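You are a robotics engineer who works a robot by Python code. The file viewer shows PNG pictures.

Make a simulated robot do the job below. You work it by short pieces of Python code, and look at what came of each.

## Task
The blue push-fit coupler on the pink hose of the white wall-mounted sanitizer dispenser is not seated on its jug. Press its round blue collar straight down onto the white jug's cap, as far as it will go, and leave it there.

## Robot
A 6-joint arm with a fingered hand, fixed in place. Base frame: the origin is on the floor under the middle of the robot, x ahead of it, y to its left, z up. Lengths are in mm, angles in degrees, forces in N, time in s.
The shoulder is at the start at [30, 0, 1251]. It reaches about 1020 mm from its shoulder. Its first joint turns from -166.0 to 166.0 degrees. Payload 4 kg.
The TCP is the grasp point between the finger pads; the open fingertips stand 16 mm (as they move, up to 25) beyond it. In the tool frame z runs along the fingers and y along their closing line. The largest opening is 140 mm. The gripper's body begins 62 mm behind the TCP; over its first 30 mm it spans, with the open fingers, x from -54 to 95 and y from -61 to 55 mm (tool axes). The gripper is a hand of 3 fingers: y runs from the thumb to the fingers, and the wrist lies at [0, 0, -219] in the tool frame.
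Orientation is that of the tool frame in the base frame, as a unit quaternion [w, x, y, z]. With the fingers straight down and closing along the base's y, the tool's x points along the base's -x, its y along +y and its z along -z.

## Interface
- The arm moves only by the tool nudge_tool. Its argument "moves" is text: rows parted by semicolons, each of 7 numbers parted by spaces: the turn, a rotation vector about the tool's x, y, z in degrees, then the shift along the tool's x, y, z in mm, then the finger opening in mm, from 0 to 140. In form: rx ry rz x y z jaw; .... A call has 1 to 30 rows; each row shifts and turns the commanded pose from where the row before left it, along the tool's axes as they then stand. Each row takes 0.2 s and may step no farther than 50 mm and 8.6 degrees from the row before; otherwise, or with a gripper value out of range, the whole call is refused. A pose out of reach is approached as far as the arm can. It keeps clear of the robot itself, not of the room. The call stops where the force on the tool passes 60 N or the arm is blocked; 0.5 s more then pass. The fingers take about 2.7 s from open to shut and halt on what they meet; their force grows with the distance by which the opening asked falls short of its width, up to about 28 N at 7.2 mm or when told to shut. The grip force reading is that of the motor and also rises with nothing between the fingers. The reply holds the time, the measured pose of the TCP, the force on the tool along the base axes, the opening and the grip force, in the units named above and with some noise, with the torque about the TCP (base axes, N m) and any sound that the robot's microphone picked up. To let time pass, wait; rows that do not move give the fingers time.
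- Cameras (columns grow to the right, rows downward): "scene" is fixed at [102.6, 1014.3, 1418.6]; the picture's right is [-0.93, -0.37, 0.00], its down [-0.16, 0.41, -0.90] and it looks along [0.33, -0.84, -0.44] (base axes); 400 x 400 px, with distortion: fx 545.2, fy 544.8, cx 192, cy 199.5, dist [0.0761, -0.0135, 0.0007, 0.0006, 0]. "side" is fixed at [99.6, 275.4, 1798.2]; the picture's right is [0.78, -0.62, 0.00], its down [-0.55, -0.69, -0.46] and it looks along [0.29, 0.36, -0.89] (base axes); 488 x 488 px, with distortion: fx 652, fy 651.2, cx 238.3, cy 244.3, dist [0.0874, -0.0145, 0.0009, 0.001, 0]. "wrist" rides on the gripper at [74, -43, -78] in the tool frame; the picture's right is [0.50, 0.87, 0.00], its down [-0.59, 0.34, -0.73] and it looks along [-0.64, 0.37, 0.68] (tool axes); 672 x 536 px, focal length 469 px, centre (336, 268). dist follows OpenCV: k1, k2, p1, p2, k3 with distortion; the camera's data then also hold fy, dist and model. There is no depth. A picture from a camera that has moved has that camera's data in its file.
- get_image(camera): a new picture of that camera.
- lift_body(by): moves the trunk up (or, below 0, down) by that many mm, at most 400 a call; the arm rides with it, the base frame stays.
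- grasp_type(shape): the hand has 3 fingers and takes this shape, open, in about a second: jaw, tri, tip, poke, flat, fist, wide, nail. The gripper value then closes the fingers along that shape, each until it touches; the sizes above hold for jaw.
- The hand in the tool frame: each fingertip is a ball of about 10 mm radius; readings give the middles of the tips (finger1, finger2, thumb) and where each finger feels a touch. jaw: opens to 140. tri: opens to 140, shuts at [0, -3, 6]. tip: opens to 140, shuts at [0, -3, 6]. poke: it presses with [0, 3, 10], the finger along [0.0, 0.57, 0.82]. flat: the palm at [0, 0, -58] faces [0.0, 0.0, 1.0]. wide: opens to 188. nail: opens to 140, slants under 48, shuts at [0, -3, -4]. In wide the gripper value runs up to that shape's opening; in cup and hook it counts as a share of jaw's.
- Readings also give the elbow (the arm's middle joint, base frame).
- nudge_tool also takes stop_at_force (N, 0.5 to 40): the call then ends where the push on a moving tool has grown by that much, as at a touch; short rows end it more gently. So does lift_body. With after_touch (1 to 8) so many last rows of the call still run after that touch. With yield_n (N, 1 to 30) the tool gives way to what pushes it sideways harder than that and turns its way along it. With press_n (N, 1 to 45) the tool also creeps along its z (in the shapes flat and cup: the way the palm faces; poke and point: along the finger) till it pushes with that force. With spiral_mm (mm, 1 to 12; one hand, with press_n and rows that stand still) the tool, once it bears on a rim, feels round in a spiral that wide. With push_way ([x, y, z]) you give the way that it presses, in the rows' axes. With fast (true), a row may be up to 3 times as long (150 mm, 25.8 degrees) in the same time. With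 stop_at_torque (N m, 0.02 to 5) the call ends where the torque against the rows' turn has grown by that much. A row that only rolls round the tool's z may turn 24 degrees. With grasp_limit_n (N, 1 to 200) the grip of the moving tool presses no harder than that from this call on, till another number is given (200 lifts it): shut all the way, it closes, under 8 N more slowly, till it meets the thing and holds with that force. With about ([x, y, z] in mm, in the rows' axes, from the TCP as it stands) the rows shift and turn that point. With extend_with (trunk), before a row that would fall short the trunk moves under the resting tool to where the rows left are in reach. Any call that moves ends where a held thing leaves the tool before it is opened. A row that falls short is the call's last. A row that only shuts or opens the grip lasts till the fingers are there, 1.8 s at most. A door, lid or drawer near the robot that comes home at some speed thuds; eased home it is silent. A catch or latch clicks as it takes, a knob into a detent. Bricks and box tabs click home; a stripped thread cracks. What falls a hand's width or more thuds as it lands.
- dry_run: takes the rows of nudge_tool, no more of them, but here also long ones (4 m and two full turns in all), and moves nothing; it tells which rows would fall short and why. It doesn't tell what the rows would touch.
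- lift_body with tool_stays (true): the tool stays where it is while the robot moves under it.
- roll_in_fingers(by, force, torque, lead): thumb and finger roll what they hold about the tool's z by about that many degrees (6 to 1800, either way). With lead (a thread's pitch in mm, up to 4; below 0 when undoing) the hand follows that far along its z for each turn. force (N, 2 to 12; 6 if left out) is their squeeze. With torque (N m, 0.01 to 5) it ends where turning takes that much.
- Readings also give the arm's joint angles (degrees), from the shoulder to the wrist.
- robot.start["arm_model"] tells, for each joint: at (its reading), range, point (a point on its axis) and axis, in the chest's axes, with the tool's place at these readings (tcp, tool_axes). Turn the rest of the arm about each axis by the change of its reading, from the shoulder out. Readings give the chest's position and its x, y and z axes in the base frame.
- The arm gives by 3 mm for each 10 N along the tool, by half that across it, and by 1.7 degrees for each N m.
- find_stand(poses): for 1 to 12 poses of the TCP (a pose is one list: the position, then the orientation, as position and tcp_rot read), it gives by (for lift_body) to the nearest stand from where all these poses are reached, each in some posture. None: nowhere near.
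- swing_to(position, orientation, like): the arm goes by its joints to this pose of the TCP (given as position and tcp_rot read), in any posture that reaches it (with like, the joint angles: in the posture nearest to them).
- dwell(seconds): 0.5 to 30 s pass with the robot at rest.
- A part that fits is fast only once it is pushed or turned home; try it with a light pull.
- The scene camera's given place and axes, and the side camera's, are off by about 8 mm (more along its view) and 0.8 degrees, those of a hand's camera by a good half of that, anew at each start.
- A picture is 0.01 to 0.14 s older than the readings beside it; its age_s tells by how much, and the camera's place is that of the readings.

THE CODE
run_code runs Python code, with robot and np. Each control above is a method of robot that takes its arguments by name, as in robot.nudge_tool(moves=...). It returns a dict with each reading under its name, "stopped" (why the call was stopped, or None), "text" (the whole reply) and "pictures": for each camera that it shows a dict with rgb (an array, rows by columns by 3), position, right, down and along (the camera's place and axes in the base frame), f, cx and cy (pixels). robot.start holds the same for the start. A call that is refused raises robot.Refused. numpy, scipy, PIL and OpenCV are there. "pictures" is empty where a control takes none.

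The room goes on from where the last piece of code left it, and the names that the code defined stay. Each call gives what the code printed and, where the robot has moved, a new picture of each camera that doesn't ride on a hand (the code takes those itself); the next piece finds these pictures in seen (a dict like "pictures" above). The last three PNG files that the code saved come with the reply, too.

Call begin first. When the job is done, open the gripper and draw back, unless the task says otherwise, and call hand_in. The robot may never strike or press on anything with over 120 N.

Request:
begin()

```text
The code runs in /workdir/runs/start0.
time_s: 0.0
position: [284.7, 234.2, 1239.6]
tcp_rot: [-0.001, 0.0, 1.0, 0.0]
contact_force: [0.0, -0.5, 0.3]
ft_torque: [0.0, 0.03, 0.0]
opening: 139.9
grip_force: 0.1
shape: jaw
fingertips: [[69.0, 40.0, 6.6], [-68.9, 39.2, 6.1], [0.6, -79.5, 6.3]]
joint angles: [-42.7, -8.3, 0.0, 117.1, 0.0, 90.0, -47.3]
elbow: [-8.2, -35.7, 1611.0]
trunk travel left (down, up): [-250.0, 340.0]
chest position: [0.2, -0.3, 1249.8]
chest axes: [[1.0, 0.0, -0.0001], [0.0, 1.0, -0.0001], [0.0001, 0.0001, 1.0]]
at 0 s; pictures: scene, side
```

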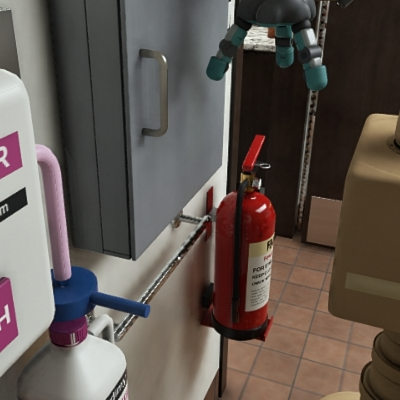

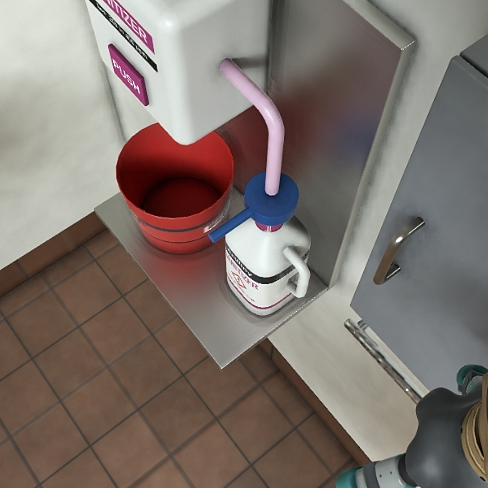

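```python
from PIL import Image
import json
print({k:v for k,v in robot.start.items() if k not in('pictures','text')})
for n,p in robot.start['pictures'].items():
    print(n,{k:v for k,v in p.items() if k!='rgb'})
P=robot.start['pictures']
Image.fromarray(P['scene']['rgb']).crop((0,200,200,400)).resize((1000,1000),Image.BICUBIC).save('a.png')
Image.fromarray(P['side']['rgb']).crop((180,130,380,330)).resize((1000,1000),Image.BICUBIC).save('b.png')
r=robot.get_image(camera='wrist')
print({k:v for k,v in r['pictures']['wrist'].items() if k!='rgb'})
Image.fromarray(r['pictures']['wrist']['rgb']).save('c.png')
```

```text
{'stopped': None, 'time_s': 0.0, 'position': [284.7, 234.2, 1239.6], 'tcp_rot': [-0.001, 0.0, 1.0, 0.0], 'contact_force': [0.0, -0.5, 0.3], 'ft_torque': [0.0, 0.03, 0.0], 'opening': 139.9, 'grip_force': 0.1, 'shape': 'jaw', 'fingertips': [[69.0, 40.0, 6.6], [-68.9, 39.2, 6.1], [0.6, -79.5, 6.3]], 'joint angles': [-42.7, -8.3, 0.0, 117.1, 0.0, 90.0, -47.3], 'elbow': [-8.2, -35.7, 1611.0], 'trunk travel left (down, up)': [-250.0, 340.0], 'chest position': [0.2, -0.3, 1249.8], 'chest axes': [[1.0, 0.0, -0.0001], [0.0, 1.0, -0.0001], [0.0001, 0.0001, 1.0]], 'arm_model': {'at': [-42.69, -8.33, 0.0, 117.13, -0.01, 90.0, -47.31], 'range': [[-164.0, 164.0], [-52.0, 84.0], [0.0, 0.0], [28.0, 167.0], [-164.0, 164.0], [-115.0, 115.0], [-172.0, 172.0]], 'point': [[29.9, -0.1, -165.4], [29.9, -0.1, 0.2], [18.2, -10.9, 108.3], [-8.9, -36.0, 360.4], [210.9, 166.8, 207.2], [284.4, 234.6, 207.3], [284.4, 234.6, 142.2]], 'axis': [[0.0001, 0.0001, -1.0], [0.0, 0.0, 0.0], [0.0, 0.0, 0.0], [0.0, 0.0, 0.0], [0.735, 0.6781, 0.0001], [-0.6781, 0.735, -0.0001], [0.0002, 0.0001, -1.0]], 'slides': [False, False, False, False, False, False, False], 'tcp': [284.4, 234.7, -11.8], 'tool_axes':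 [[-1.0, 0.0, -0.0002], [0.0, 1.0, 0.0001], [0.0002, 0.0001, -1.0]]}}
scene {'position': array([ 102.6, 1014.3, 1418.6]), 'right': array([-0.9296, -0.3686,  0.    ]), 'down': array([-0.1619,  0.4083, -0.8984]), 'along': array([ 0.3312, -0.8351, -0.4393]), 'f': 545.2, 'cx': 192.0, 'cy': 199.5, 'fy': 544.8, 'dist': array([ 0.0761, -0.0135,  0.0007,  0.0006,  0.    ]), 'model': 'radial', 'age_s': 0.11}
wrist {'position': array([ 212.1,  192.5, 1316.1]), 'right': array([-0.5002,  0.8659,  0.0014]), 'down': array([0.5864, 0.3376, 0.7363]), 'along': array([ 0.6371,  0.3691, -0.6767]), 'f': 468.9, 'cx': 336.0, 'cy': 268.0, 'age_s': 0.035}
side {'position': array([  99.6,  275.4, 1798.2]), 'right': array([ 0.7812, -0.6243,  0.    ]), 'down': array([-0.5529, -0.6919, -0.4642]), 'along': array([ 0.2898,  0.3626, -0.8857]), 'f': 652.0, 'cx': 238.3, 'cy': 244.3, 'fy': 651.2, 'dist': array([ 0.0874, -0.0145,  0.0009,  0.001 ,  0.    ]), 'model': 'radial', 'age_s': 0.111}
{'position': array([ 212.1,  192.5, 1316.1]), 'right': array([-0.5002,  0.8659,  0.0014]), 'down': array([0.5864, 0.3376, 0.7363]), 'along': array([ 0.6371,  0.3691, -0.6767]), 'f': 468.9, 'cx': 336.0, 'cy': 268.0, 'age_s': 0.035}
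at 0 s; pictures: a.png, b.png, c.png
```

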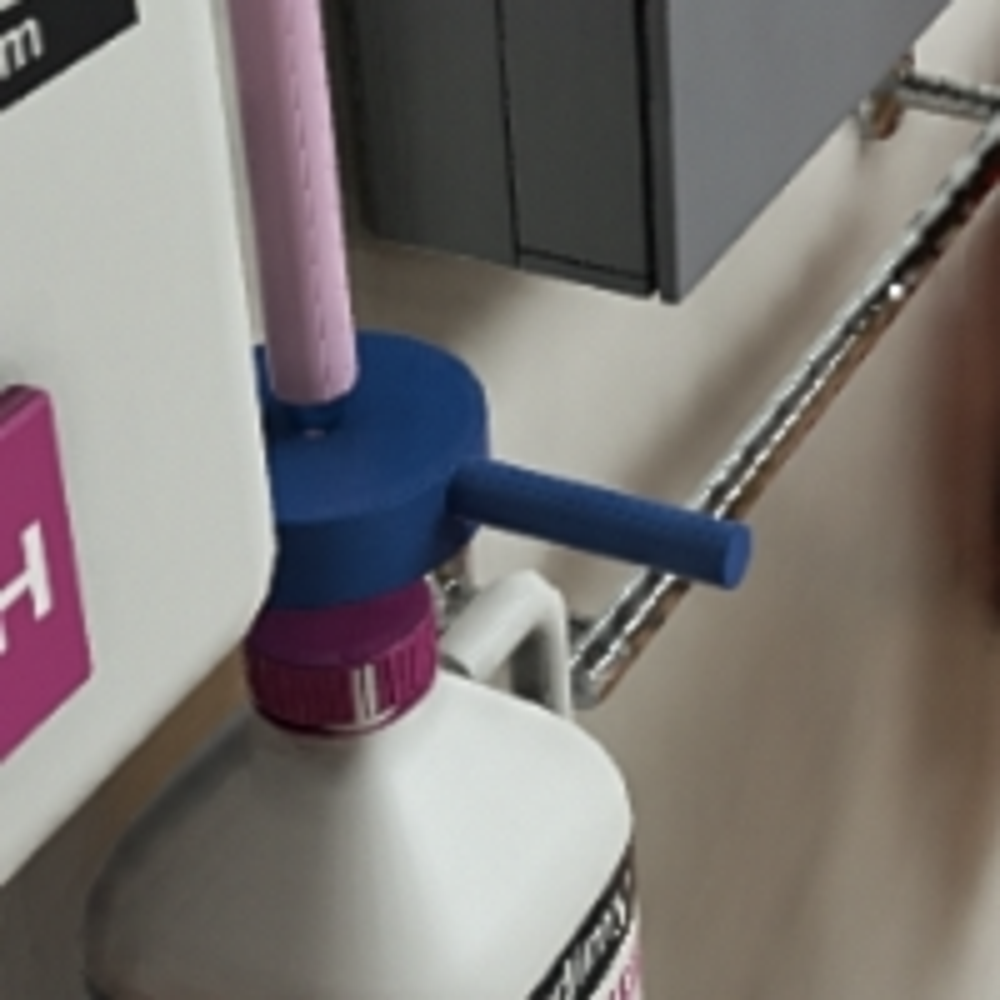

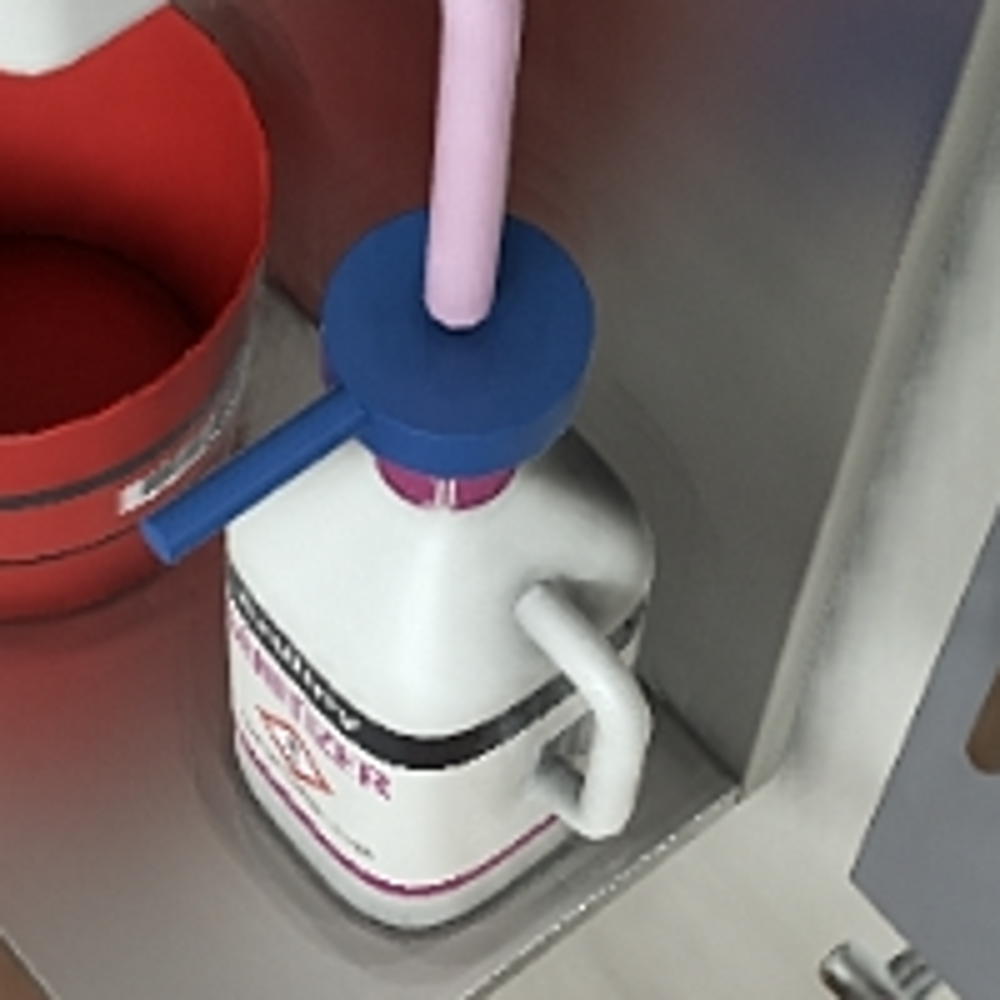

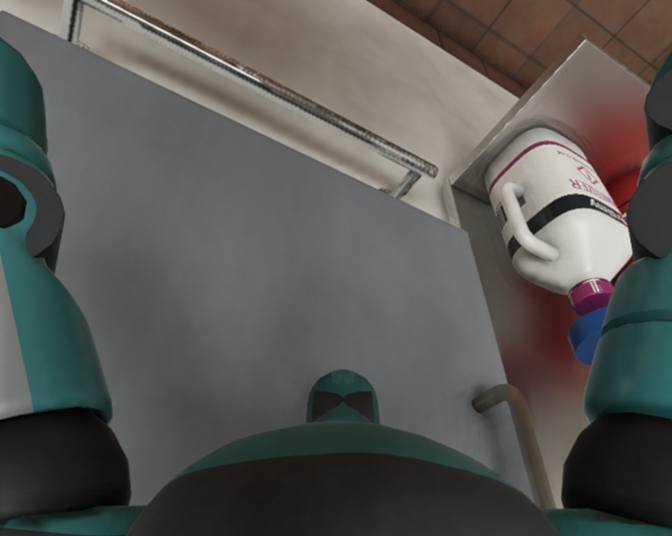

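```python
import cv2
from scipy.spatial.transform import Rotation as Rot
def ray(p,u,v):
    K=np.array([[p['f'],0,p['cx']],[0,p.get('fy',p['f']),p['cy']],[0,0,1.]])
    d=np.array(p.get('dist',np.zeros(5)),float)
    x,y=cv2.undistortPoints(np.array([[[u,v]]],float),K,d)[0,0]
    w=x*np.array(p['right'])+y*np.array(p['down'])+np.array(p['along'])
    return np.array(p['position'],float),w/np.linalg.norm(w)
def proj(p,X):
    X=np.atleast_2d(X)-np.array(p['position'])
    c=np.stack([X@p['right'],X@p['down'],X@p['along']],1)
    K=np.array([[p['f'],0,p['cx']],[0,p.get('fy',p['f']),p['cy']],[0,0,1.]])
    d=np.array(p.get('dist',np.zeros(5)),float)
    return cv2.projectPoints(c,np.zeros(3),np.zeros(3),K,d)[0][:,0]
def tri(rays):
    A=np.zeros((3,3));b=np.zeros(3)
    for o,d in rays:
        M=np.eye(3)-np.outer(d,d);A+=M;b+=M@o
    X=np.linalg.solve(A,b)
    return X,[round(np.linalg.norm(np.cross(X-o,d)),1) for o,d in rays]
def onz(p,u,v,z):
    o,d=ray(p,u,v);return o+d*(z-o[2])/d[2]
W0=r['pictures']['wrist']
sc=lambda u,v:ray(P['scene'],u/5-.4,200+v/5-.4)
sd=lambda u,v:ray(P['side'],180+u/5-.4,130+v/5-.4)
print('collar top',tri([sc(315,428),sd(460,322)]))
print('lever tip',tri([sc(738,555),sd(157,540)]))
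print('lever root',tri([sc(465,490),sd(350,412)]))
print('hose end',tri([sc(313,385),sd(460,300)]))
print('cab corner',tri([ray(P['scene'],134,260),ray(P['side'],350,305),ray(W0,467,232)]))
print('shelf corner',tri([ray(P['side'],221,368),ray(W0,585,39)]))
print('shelf corner2',tri([ray(P['side'],328,288),ray(W0,450,184)]))
print('disp corner',tri([ray(P['side'],187,143),ray(P['scene'],53,315)]))
print('hose bend',tri([ray(P['side'],274,120),ray(P['scene'],47,158)]))
print('handle',tri([ray(P['side'],378,280),ray(P['scene'],162,132),ray(W0,512,392)]))
Image.fromarray(P['scene']['rgb']).resize((1000,1000),Image.BICUBIC).save('a.png')
Image.fromarray(P['side']['rgb']).resize((976,976),Image.BICUBIC).save('b.png')
```

```text
collar top (array([ 417.88129944,  603.9583899 , 1071.03347123]), [np.float64(0.3), np.float64(0.3)])
lever tip (array([ 316.71311551,  604.13405063, 1065.63635568]), [np.float64(1.4), np.float64(1.4)])
lever root (array([ 380.84618914,  603.84269848, 1064.18549862]), [np.float64(0.2), np.float64(0.2)])
hose end (array([ 417.13697578,  603.92012479, 1082.43920969]), [np.float64(0.3), np.float64(0.3)])
cab corner (array([ 413.03772887,  441.23164672, 1005.4519256 ]), [np.float64(4.4), np.float64(4.3), np.float64(8.1)])
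shelf corner (array([261.92778429, 529.18380259, 795.02121209]), [np.float64(7.2), np.float64(7.2)])
shelf corner2 (array([488.37510449, 531.01848768, 788.07075648]), [np.float64(7.6), np.float64(7.6)])
disp corner (array([ 357.21913549,  704.56118389, 1122.80749915]), [np.float64(3.2), np.float64(3.2)])
hose bend (array([ 415.12953804,  607.46747431, 1222.3321513 ]), [np.float64(0.5), np.float64(0.5)])
handle (array([ 383.09115656,  406.24012528, 1186.20827718]), [np.float64(3.4), np.float64(2.9), np.float64(5.6)])
at 0 s; pictures: a.png, b.png
```

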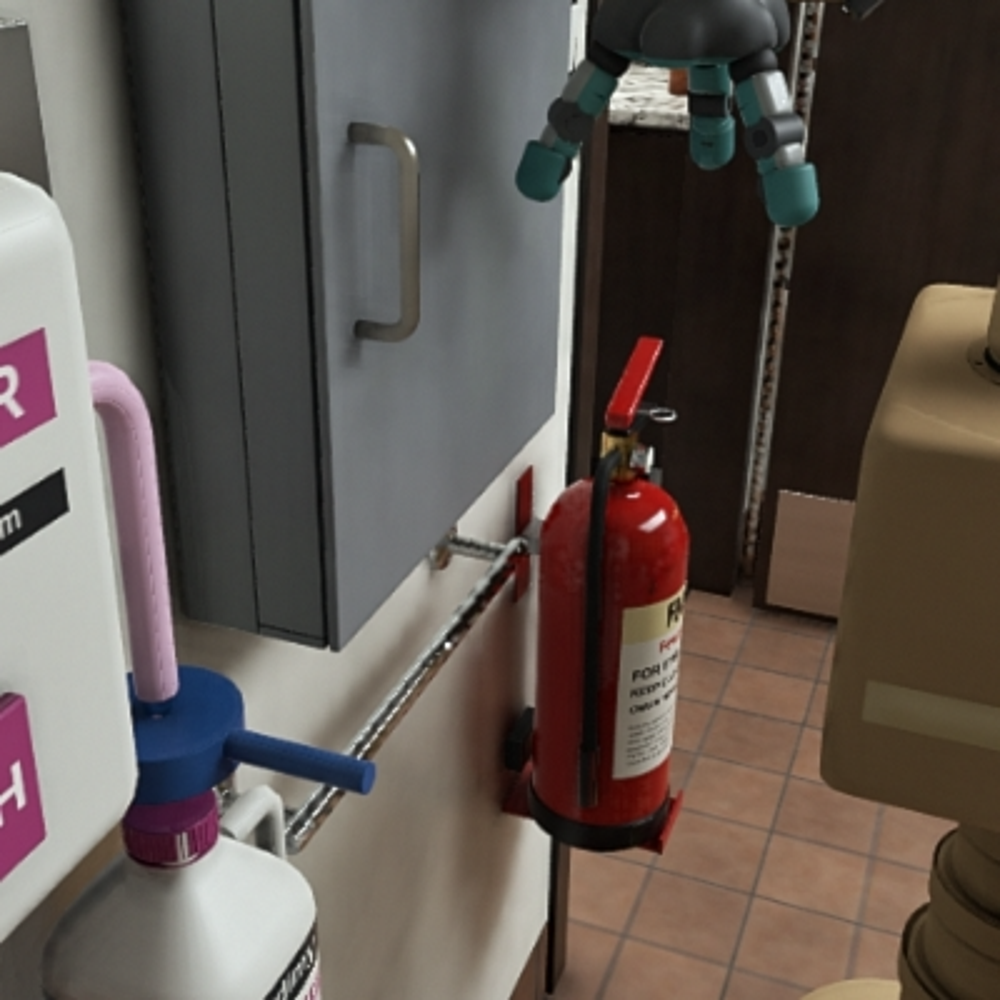

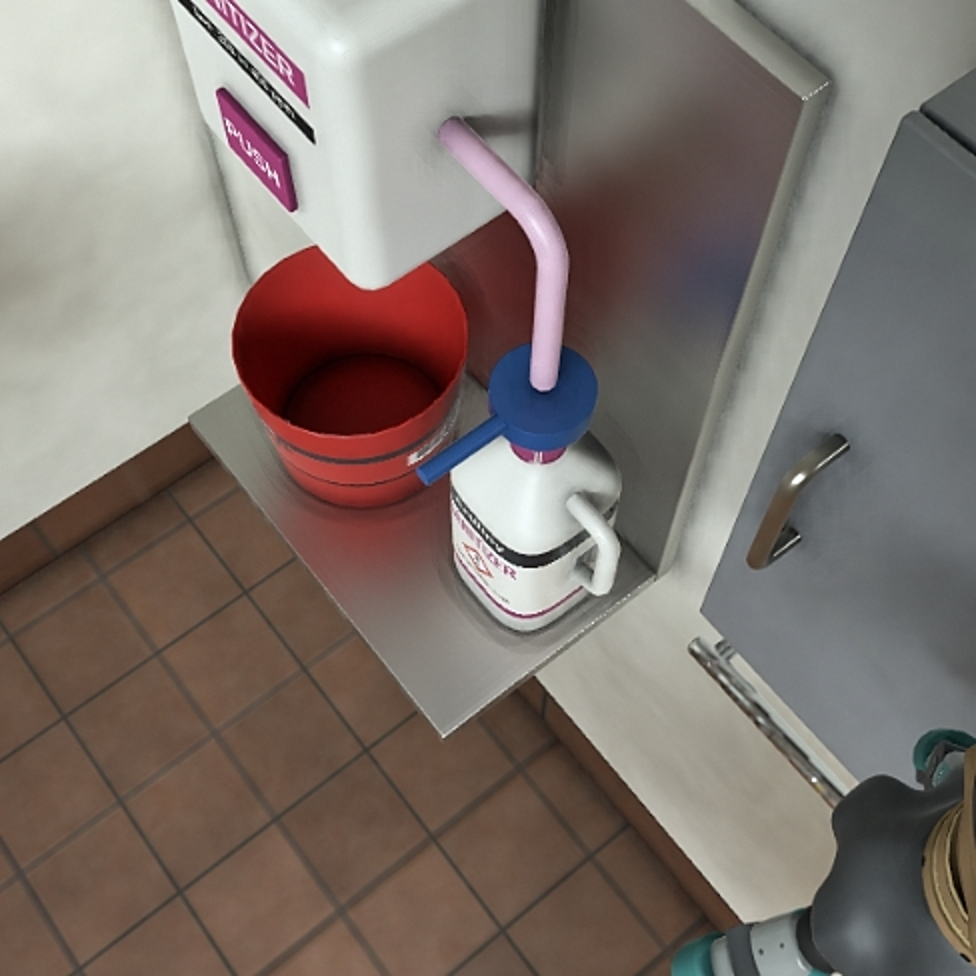

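```python
def show(r,keys=('stopped','time_s','position','tcp_rot','contact_force','ft_torque','opening','grip_force','fingertips','joint angles')):
    print({k:r.get(k) for k in keys})
ims=[]
for sh in ['jaw','tri','tip','nail']:
    r=robot.grasp_type(shape=sh)
    print(sh,r['opening'],r['fingertips'])
    for o in [75,45,28]:
        r=robot.nudge_tool(moves=f'0 0 0 0 0 0 {o}; 0 0 0 0 0 0 {o}')
        print(sh,o,r['opening'],r['fingertips'])
    ims.append(np.array(Image.fromarray(robot.get_image(camera='scene')['pictures']['scene']['rgb']).crop((190,0,350,120)).resize((480,360),Image.BICUBIC)))
for sh in ['flat','poke']:
    r=robot.grasp_type(shape=sh)
    print(sh,r['opening'],r['fingertips'])
    ims.append(np.array(Image.fromarray(robot.get_image(camera='scene')['pictures']['scene']['rgb']).crop((190,0,350,120)).resize((480,360),Image.BICUBIC)))
Image.fromarray(np.vstack([np.hstack(ims[:3]),np.hstack(ims[3:])])).save('a.png')
print(r['text'])
```

```text
jaw 139.9 [[69.0, 40.0, 6.6], [-68.9, 39.2, 6.1], [0.6, -79.5, 6.3]]
jaw 75 75.9 [[41.8, 23.8, 5.3], [-41.5, 24.1, 4.4], [0.2, -47.5, 5.1]]
jaw 45 44.0 [[25.0, 14.7, 3.2], [-25.1, 14.4, 4.1], [-0.2, -30.6, 5.1]]
jaw 28 29.1 [[18.2, 9.6, 3.5], [-18.5, 10.1, 4.2], [0.0, -23.0, 3.7]]
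tri 139.9 [[68.3, 38.9, 6.8], [-68.2, 38.9, 7.0], [0.2, -78.5, 6.3]]
tri 75 74.7 [[41.0, 23.8, 6.1], [-40.6, 23.4, 5.7], [0.8, -47.7, 6.7]]
tri 45 43.2 [[24.2, 14.4, 2.8], [-24.0, 14.1, 3.8], [-0.5, -30.2, 4.1]]
tri 28 28.7 [[15.6, 8.6, 1.4], [-15.3, 9.6, 2.5], [0.1, -20.6, 3.4]]
tip 139.9 [[68.0, 38.9, 6.7], [-67.6, 39.1, 7.2], [0.0, -79.0, 6.0]]
tip 75 73.9 [[41.6, 24.5, 5.5], [-40.4, 23.8, 6.1], [-0.5, -47.9, 5.6]]
tip 45 45.6 [[28.4, 15.9, 4.9], [-27.6, 16.2, 4.9], [-0.1, -32.9, 4.2]]
tip 28 28.5 [[21.6, 11.6, 5.1], [-21.1, 11.6, 5.2], [0.5, -23.6, 4.7]]
nail 139.7 [[67.7, 39.0, 7.0], [-67.7, 39.5, 7.2], [-0.5, -78.8, 5.0]]
nail 75 71.4 [[40.2, 22.7, 4.5], [-40.2, 23.5, 4.8], [-0.6, -46.9, 4.8]]
nail 45 45.1 [[28.6, 15.9, -4.2], [-28.2, 16.0, -4.0], [-0.2, -32.8, -3.9]]
nail 28 28.4 [[19.6, 10.6, -5.0], [-20.7, 10.8, -5.8], [0.1, -23.2, -6.6]]
flat 132.6 [[28.7, 16.7, 12.4], [-27.9, 16.3, 13.2], [0.3, 4.0, -4.5]]
poke 0.0 [[28.0, 15.5, -16.2], [-27.4, 16.0, -15.8], [0.5, -2.5, 0.2]]
time_s: 25.2
position: [284.7, 234.2, 1239.7]
tcp_rot: [-0.001, 0.0, 1.0, 0.0]
contact_force: [-0.4, 0.3, 0.2]
ft_torque: [0.02, 0.02, 0.01]
opening: 0.0
grip_force: 0.0
shape: poke
fingertips: [[28.0, 15.5, -16.2], [-27.4, 16.0, -15.8], [0.5, -2.5, 0.2]]
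joint angles: [-42.7, -8.3, 0.0, 117.1, 0.0, 90.0, -47.3]
elbow: [-8.2, -35.7, 1611.0]
trunk travel left (down, up): [-250.0, 340.0]
chest position: [0.2, -0.2, 1249.8]
chest axes: [[1.0, 0.0, -0.0001], [0.0, 1.0, -0.0001], [0.0001, 0.0001, 1.0]]
at 25 s; pictures: scene, side, a.png
```

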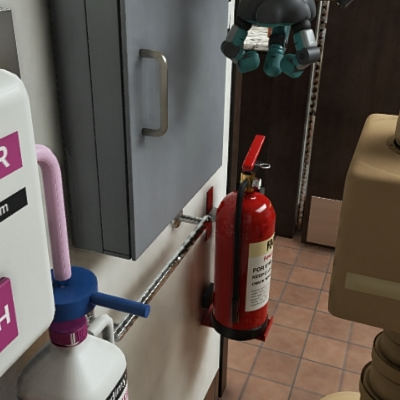

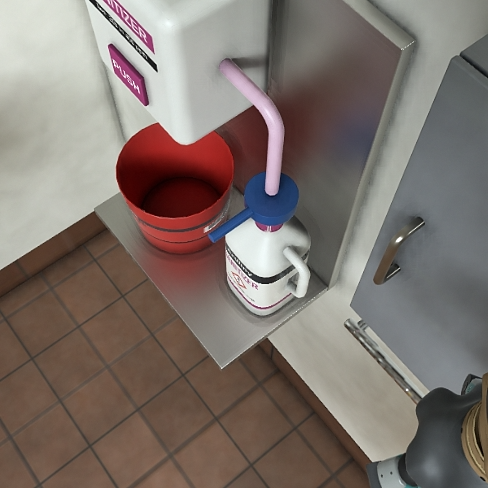

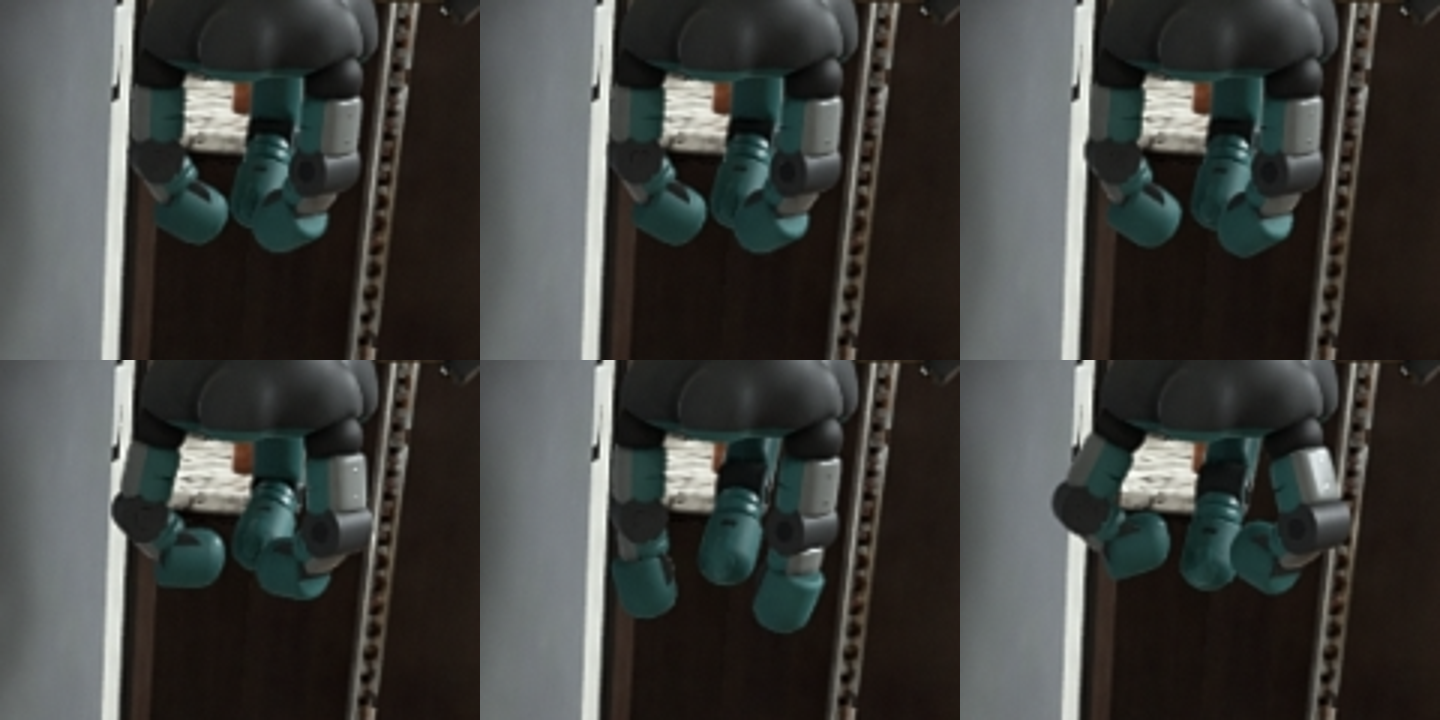

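```python
def q2R(q): return Rot.from_quat([q[1],q[2],q[3],q[0]])
def toolR(az,pitch):
    a,p=np.radians([az,pitch])
    f=np.array([np.cos(a),np.sin(a),0]);u=np.array([0,0,1.])
    z=f*np.cos(p)-u*np.sin(p); y=f*np.sin(p)+u*np.cos(p)
    return Rot.from_matrix(np.stack([np.cross(y,z),y,z],1))
def rows_to(p0,R0,p1,R1,jaw,step=25,astep=5):
    p0=np.array(p0,float);p1=np.array(p1,float)
    rv=(R0.inv()*R1).as_rotvec()
    n=int(max(1,np.ceil(np.linalg.norm(p1-p0)/step),np.ceil(np.degrees(np.linalg.norm(rv))/astep)))
    rows=[];R=R0
    for i in range(n):
        d=R.inv().apply((p1-p0)/n)
        rows.append(' '.join(f'{v:.3f}' for v in [*np.degrees(rv/n),*d,jaw]))
        R=R*Rot.from_rotvec(rv/n)
    return rows
def go(p1,R1,jaw=140,step=25,astep=5,dry=False,**kw):
    global r
    rows=rows_to(r['position'],q2R(r['tcp_rot']),p1,R1,jaw,step,astep)
    if dry: 
        print(robot.dry_run(moves='; '.join(rows))['text']);return
    r=robot.nudge_tool(moves='; '.join(rows),**kw);show(r)
    return r
r=robot.grasp_type(shape='flat');show(r)
R1=toolR(50,45)
go([290,450,1190],R1,dry=True)
```

```text
{'stopped': None, 'time_s': 26.1, 'position': [284.8, 234.3, 1239.6], 'tcp_rot': [-0.001, 0.0, 1.0, 0.0], 'contact_force': [0.8, -0.4, -0.1], 'ft_torque': [-0.01, 0.0, 0.03], 'opening': 132.7, 'grip_force': 0.2, 'fingertips': [[28.5, 17.4, 11.9], [-28.4, 16.9, 11.7], [-0.2, 5.3, -4.9]], 'joint angles': [-42.7, -8.3, 0.0, 117.1, 0.0, 90.0, -47.3]}
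every row is in reach
fingertips at the last pose, as now bent (base frame): [[281.0, 485.0, 1192.0], [325.0, 447.0, 1193.0], [290.0, 450.0, 1196.0]]
at 26 s; pictures: scene, side
```

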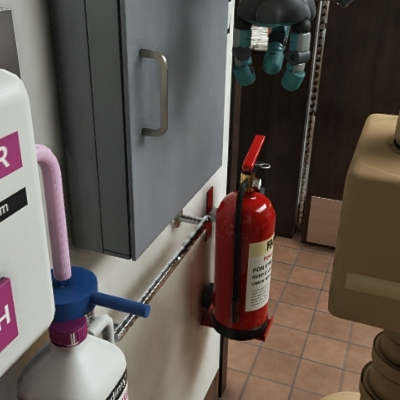

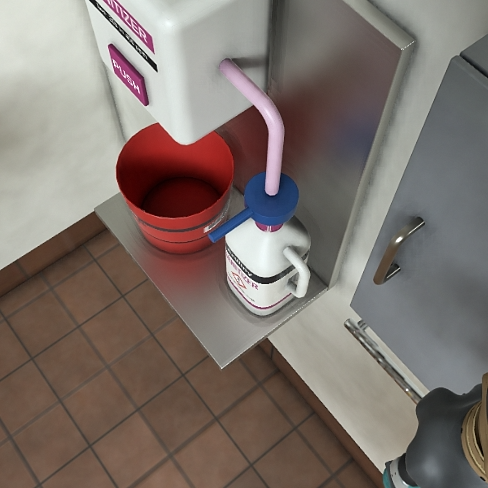

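```python
go([290,450,1190],R1,step=20,astep=4)
W1=robot.get_image(camera='wrist')['pictures']['wrist']
Image.fromarray(W1['rgb']).resize((1344,1072),Image.BICUBIC).save('c.png')
print(r['elbow'])
```

```text
{'stopped': None, 'time_s': 29.6, 'position': [290.0, 451.9, 1188.8], 'tcp_rot': [0.131, 0.315, 0.869, 0.358], 'contact_force': [0.1, -0.3, 0.4], 'ft_torque': [0.01, 0.02, 0.0], 'opening': 132.7, 'grip_force': 0.0, 'fingertips': [[26.9, 15.2, 11.9], [-26.7, 15.5, 12.1], [0.0, 6.1, -5.9]], 'joint angles': [-64.3, 9.9, 0.0, 142.1, -13.9, 46.9, 19.7]}
[56.9, 55.3, 1609.0]
at 30 s; pictures: scene, side, c.png
```

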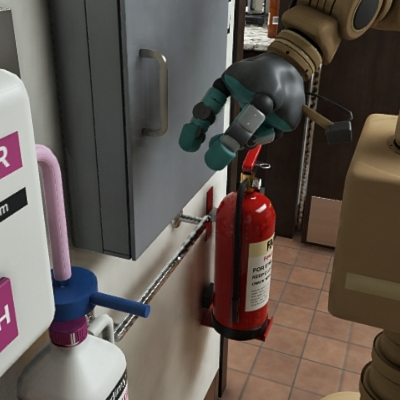

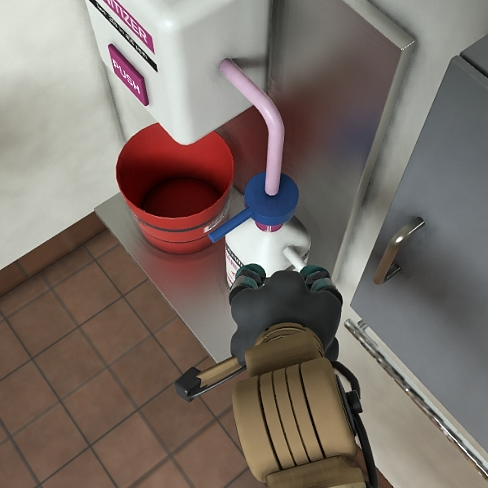

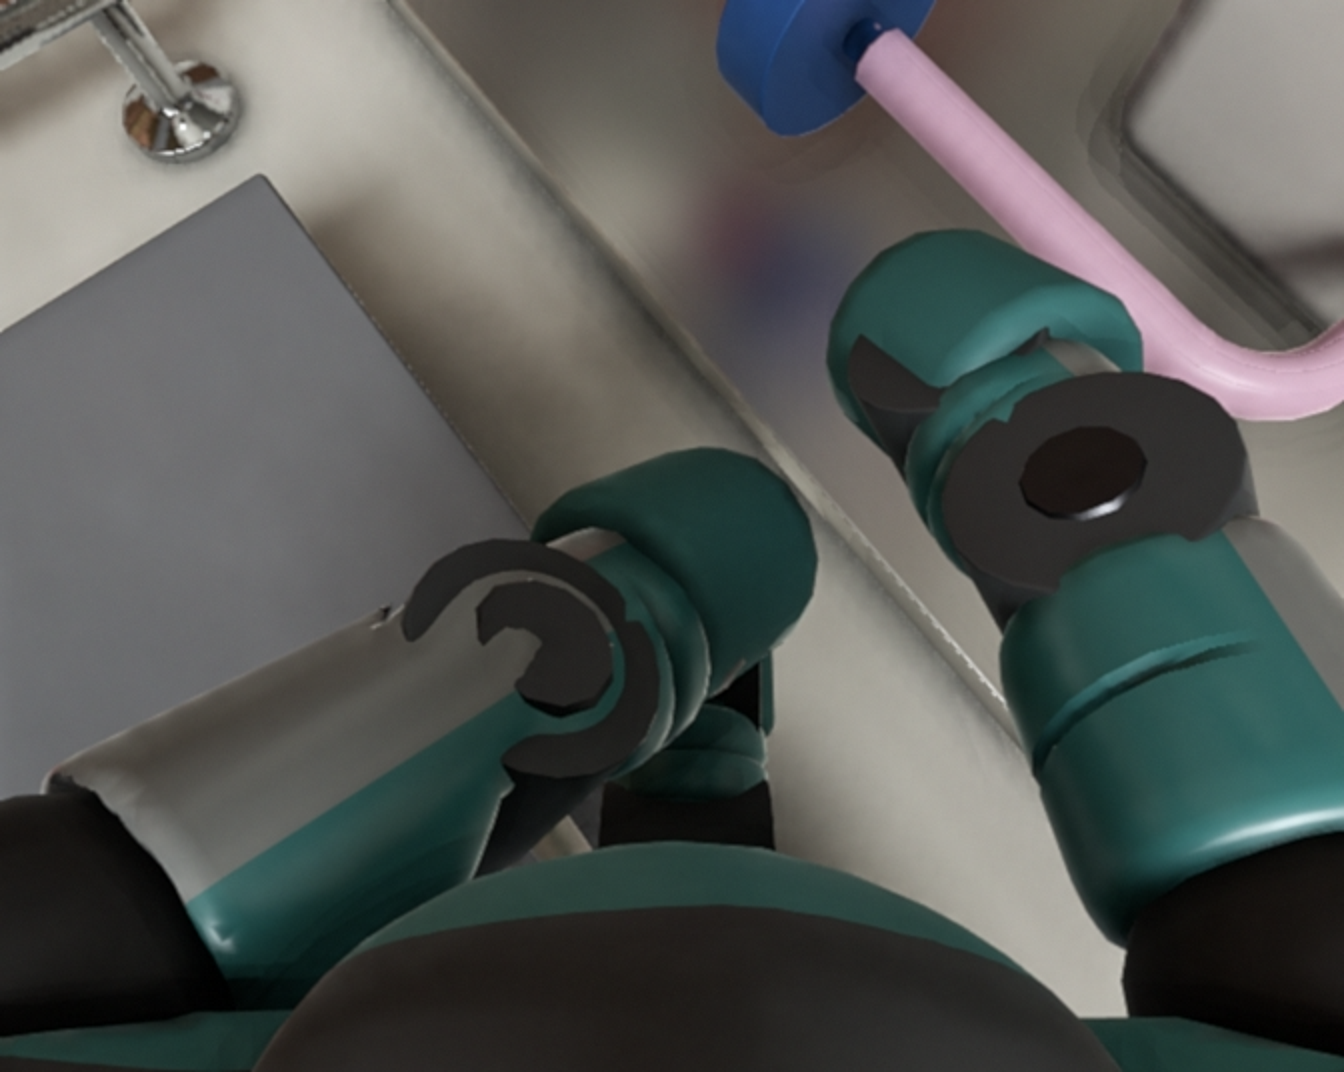

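```python
go([300,480,1090],R1,step=20,astep=4)
robot.dwell(seconds=0.5)
W2=robot.get_image(camera='wrist')['pictures']['wrist']
Image.fromarray(W2['rgb']).resize((1344,1072),Image.BICUBIC).save('b.png')
go([300,480,1020],R1,step=20,astep=4)
robot.dwell(seconds=0.5)
W3=robot.get_image(camera='wrist')['pictures']['wrist']
Image.fromarray(W3['rgb']).resize((1344,1072),Image.BICUBIC).save('c.png')
print(W2['position'],W3['position'])
```

```text
{'stopped': None, 'time_s': 30.7, 'position': [294.0, 462.3, 1152.8], 'tcp_rot': [0.132, 0.314, 0.869, 0.359], 'contact_force': [0.2, 0.2, -0.2], 'ft_torque': [-0.04, -0.01, -0.02], 'opening': 132.7, 'grip_force': 0.1, 'fingertips': [[26.9, 15.2, 11.9], [-26.7, 15.5, 12.1], [0.0, 6.1, -5.9]], 'joint angles': [-64.5, 17.6, 0.0, 149.6, -14.1, 46.8, 20.0]}
{'stopped': None, 'time_s': 31.5, 'position': [294.2, 462.5, 1152.4], 'tcp_rot': [0.132, 0.314, 0.869, 0.359], 'contact_force': [0.7, 0.2, -0.1], 'ft_torque': [-0.01, -0.01, 0.02], 'opening': 132.7, 'grip_force': 0.0, 'fingertips': [[26.9, 15.2, 11.9], [-26.7, 15.5, 12.1], [0.0, 6.1, -5.9]], 'joint angles': [-64.5, 17.6, 0.0, 149.6, -14.1, 46.9, 19.9]}
[ 182.6  444.1 1176.3] [ 182.6  444.1 1176.3]
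at 32 s; pictures: scene, side, b.png, c.png
```

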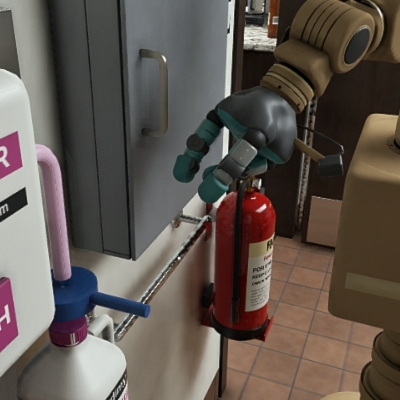

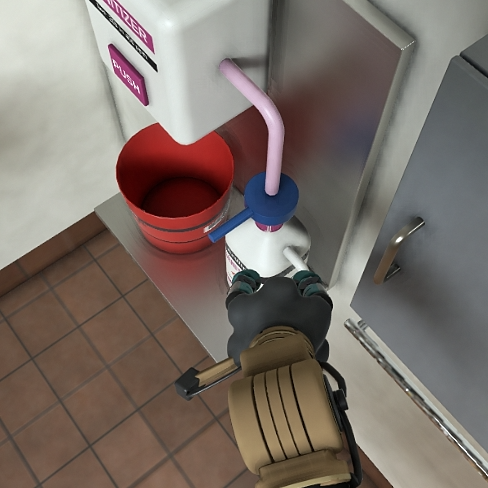

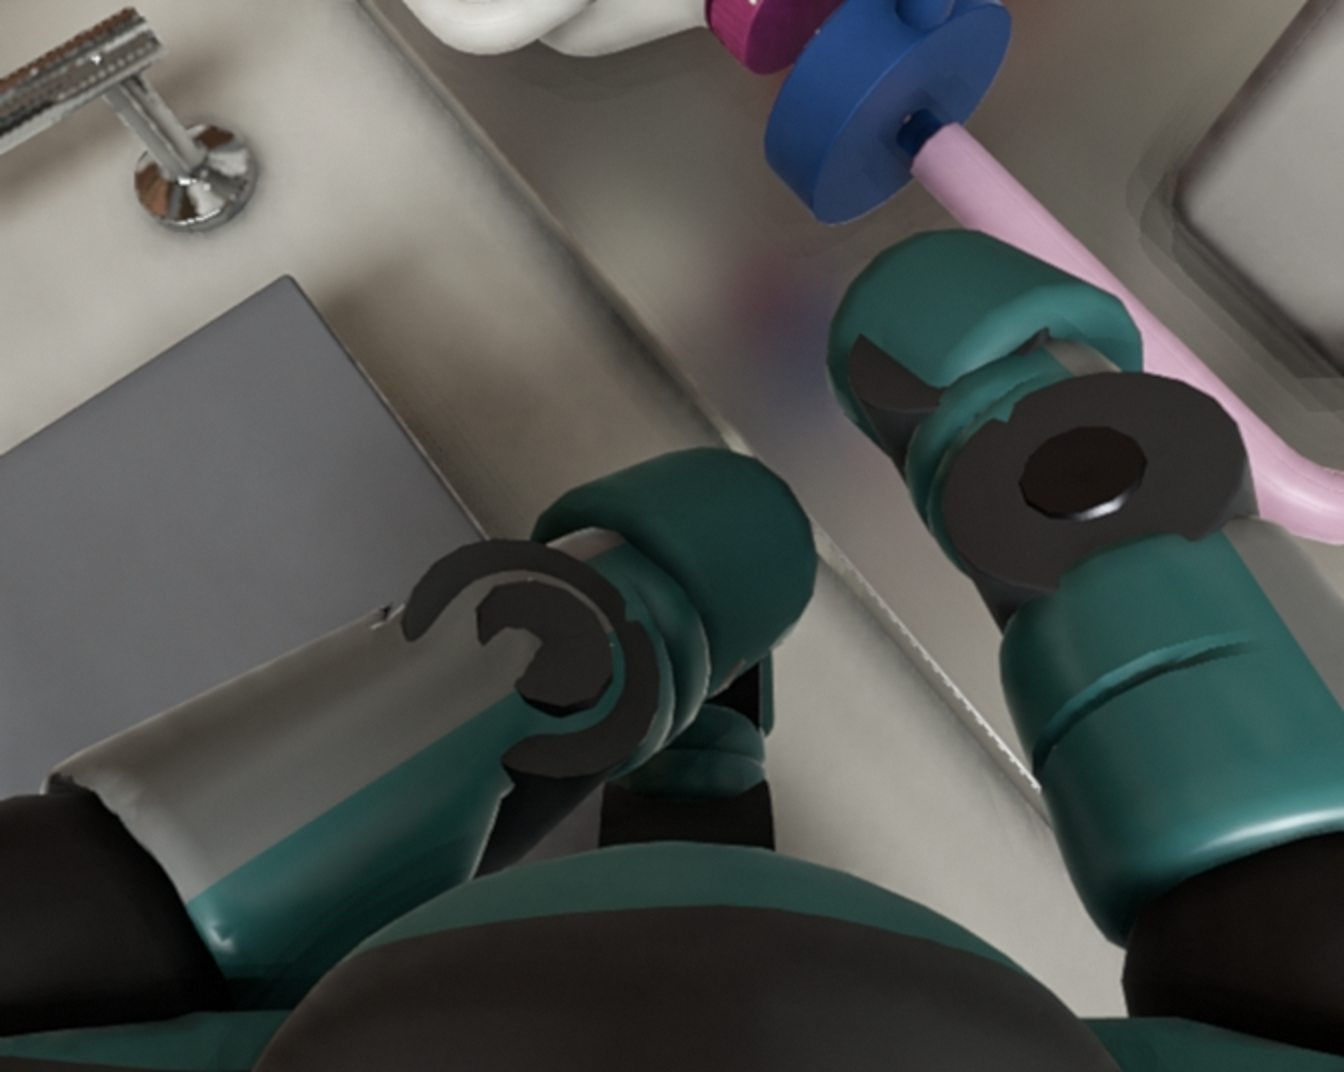

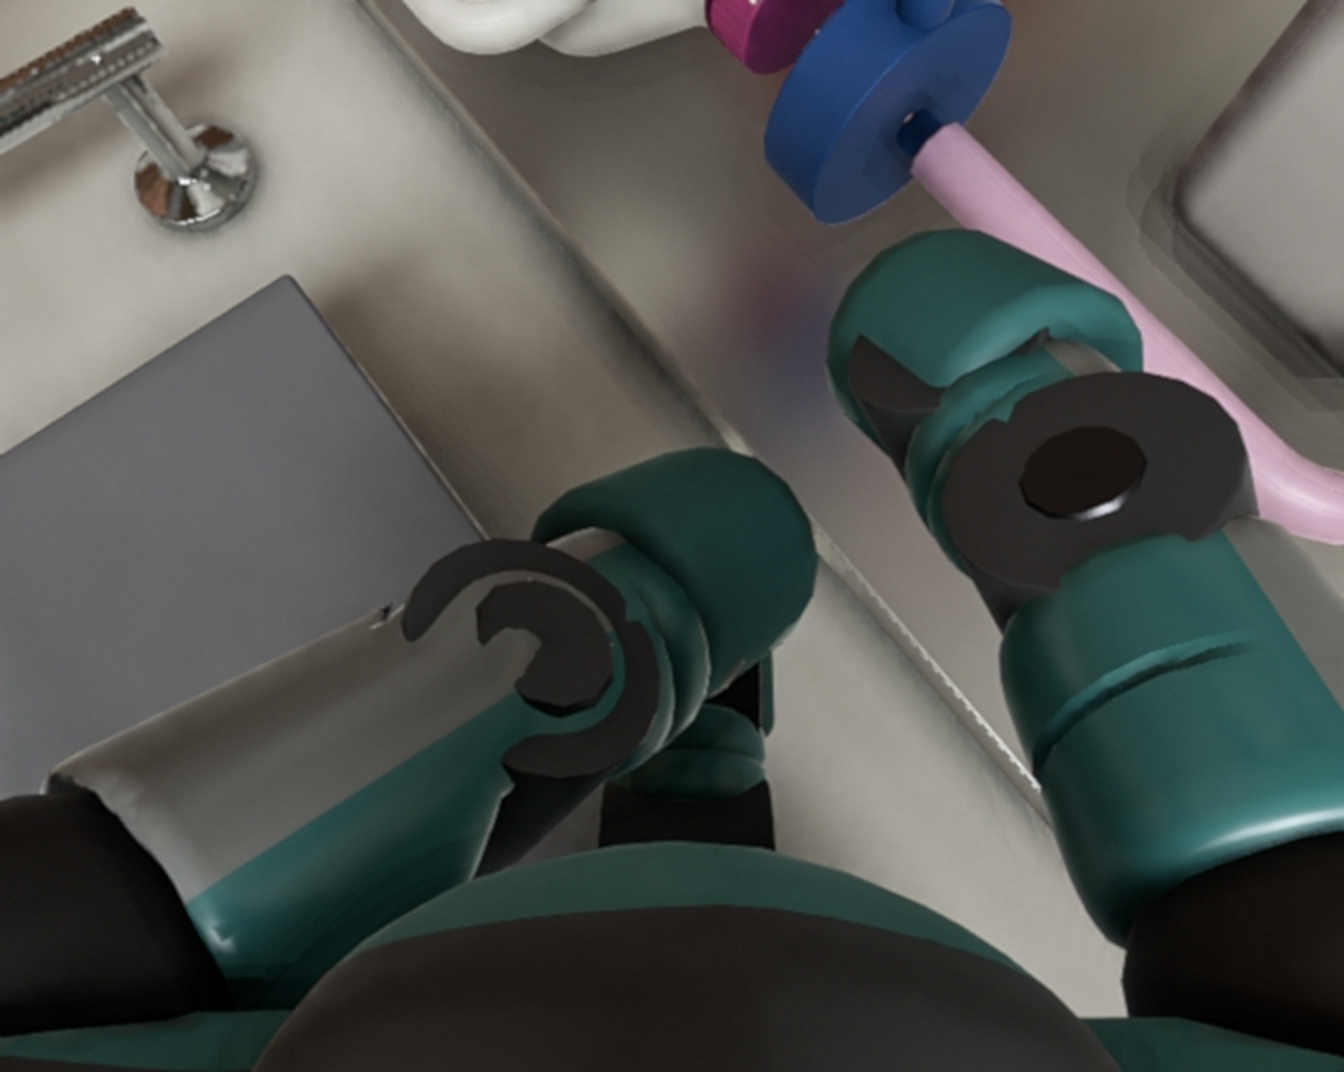

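```python
print(r['text'])
go([300,480,1090],R1,dry=True)
q=R1.as_quat();q=[q[3],*q[:3]]
print(robot.find_stand(poses=[[300,480,1090,*q],[300,480,1020,*q],[410,595,1100,*q],[410,595,1040,*q]])['text'])
```

```text
time_s: 31.5
position: [294.2, 462.5, 1152.4]
tcp_rot: [0.132, 0.314, 0.869, 0.359]
contact_force: [0.7, 0.2, -0.1]
ft_torque: [-0.01, -0.01, 0.02]
opening: 132.7
grip_force: 0.0
shape: flat
fingertips: [[26.9, 15.2, 11.9], [-26.7, 15.5, 12.1], [0.0, 6.1, -5.9]]
joint angles: [-64.5, 17.6, 0.0, 149.6, -14.1, 46.9, 19.9]
elbow: [78.1, 99.4, 1600.3]
out of reach, approached as far as the arm can: row 1 (row 1: the arm would meet the robot's body; short by 19.0 mm and 0.0 degrees)
joints allow a turn about the tool's z of: [150.0, -190.0]
trunk travel left (down, up): [-250.0, 340.0]
chest position: [0.2, -0.1, 1249.8]
chest axes: [[1.0, 0.0, -0.0001], [0.0, 1.0, -0.0002], [0.0001, 0.0002, 1.0]]
would fall short: row 1, 2, 3 (row 1: the arm would meet the robot's body; short by 21.0 mm and 0.0 degrees; another posture of the arm reaches the last pose; with extend_with the robot looks for a place from which the rows are in reach)
fingertips at the last pose, as now bent (base frame): [[291.0, 511.0, 1093.0], [333.0, 477.0, 1094.0], [299.0, 479.0, 1100.0]]
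by: None
at 32 s; pictures: scene, side
```

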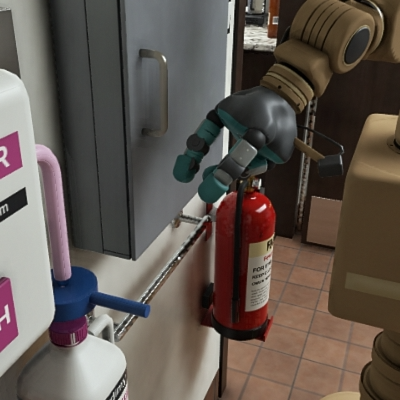

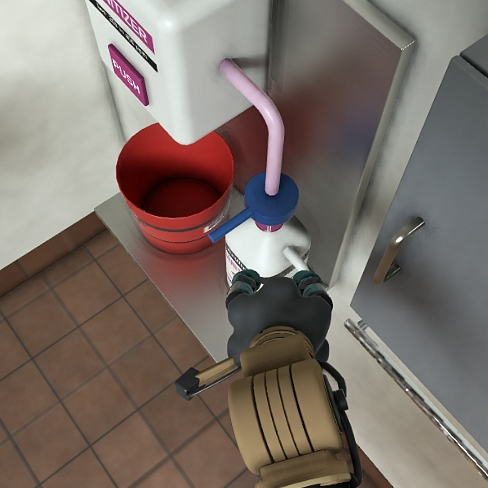

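```python
r=robot.lift_body(by=-70);show(r)
robot.dwell(seconds=0.5)
W4=robot.get_image(camera='wrist')['pictures']['wrist']
Image.fromarray(W4['rgb']).resize((1344,1072),Image.BICUBIC).save('b.png')
r=robot.lift_body(by=-70);show(r)
robot.dwell(seconds=0.5)
W5=robot.get_image(camera='wrist')['pictures']['wrist']
Image.fromarray(W5['rgb']).resize((1344,1072),Image.BICUBIC).save('c.png')
print(W4['position'],W5['position'])
```

```text
{'stopped': "the arm was blocked (arm near the robot's body); the commanded pose is now the measured one", 'time_s': 33.2, 'position': [292.2, 461.4, 1114.7], 'tcp_rot': [0.132, 0.314, 0.869, 0.359], 'contact_force': [0.0, 0.3, -0.1], 'ft_torque': [0.02, 0.02, -0.01], 'opening': 132.7, 'grip_force': 0.0, 'fingertips': [[26.9, 15.2, 11.9], [-26.7, 15.5, 12.1], [0.0, 6.1, -5.9]], 'joint angles': [-64.6, 18.6, 0.0, 150.8, -14.2, 46.8, 20.1]}
{'stopped': "the arm was blocked (arm near the robot's body); the commanded pose is now the measured one", 'time_s': 34.6, 'position': [293.7, 461.9, 1109.3], 'tcp_rot': [0.131, 0.314, 0.869, 0.359], 'contact_force': [0.0, 0.2, 0.4], 'ft_torque': [-0.01, 0.04, 0.03], 'opening': 132.7, 'grip_force': 0.0, 'fingertips': [[26.9, 15.2, 11.9], [-26.7, 15.5, 12.1], [0.0, 6.1, -5.9]], 'joint angles': [-64.6, 19.1, 0.0, 151.4, -14.2, 46.8, 20.1]}
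[ 182.3  445.2 1141.1] [ 182.3  444.8 1134. ]
at 35 s; pictures: scene, side, b.png, c.png
```

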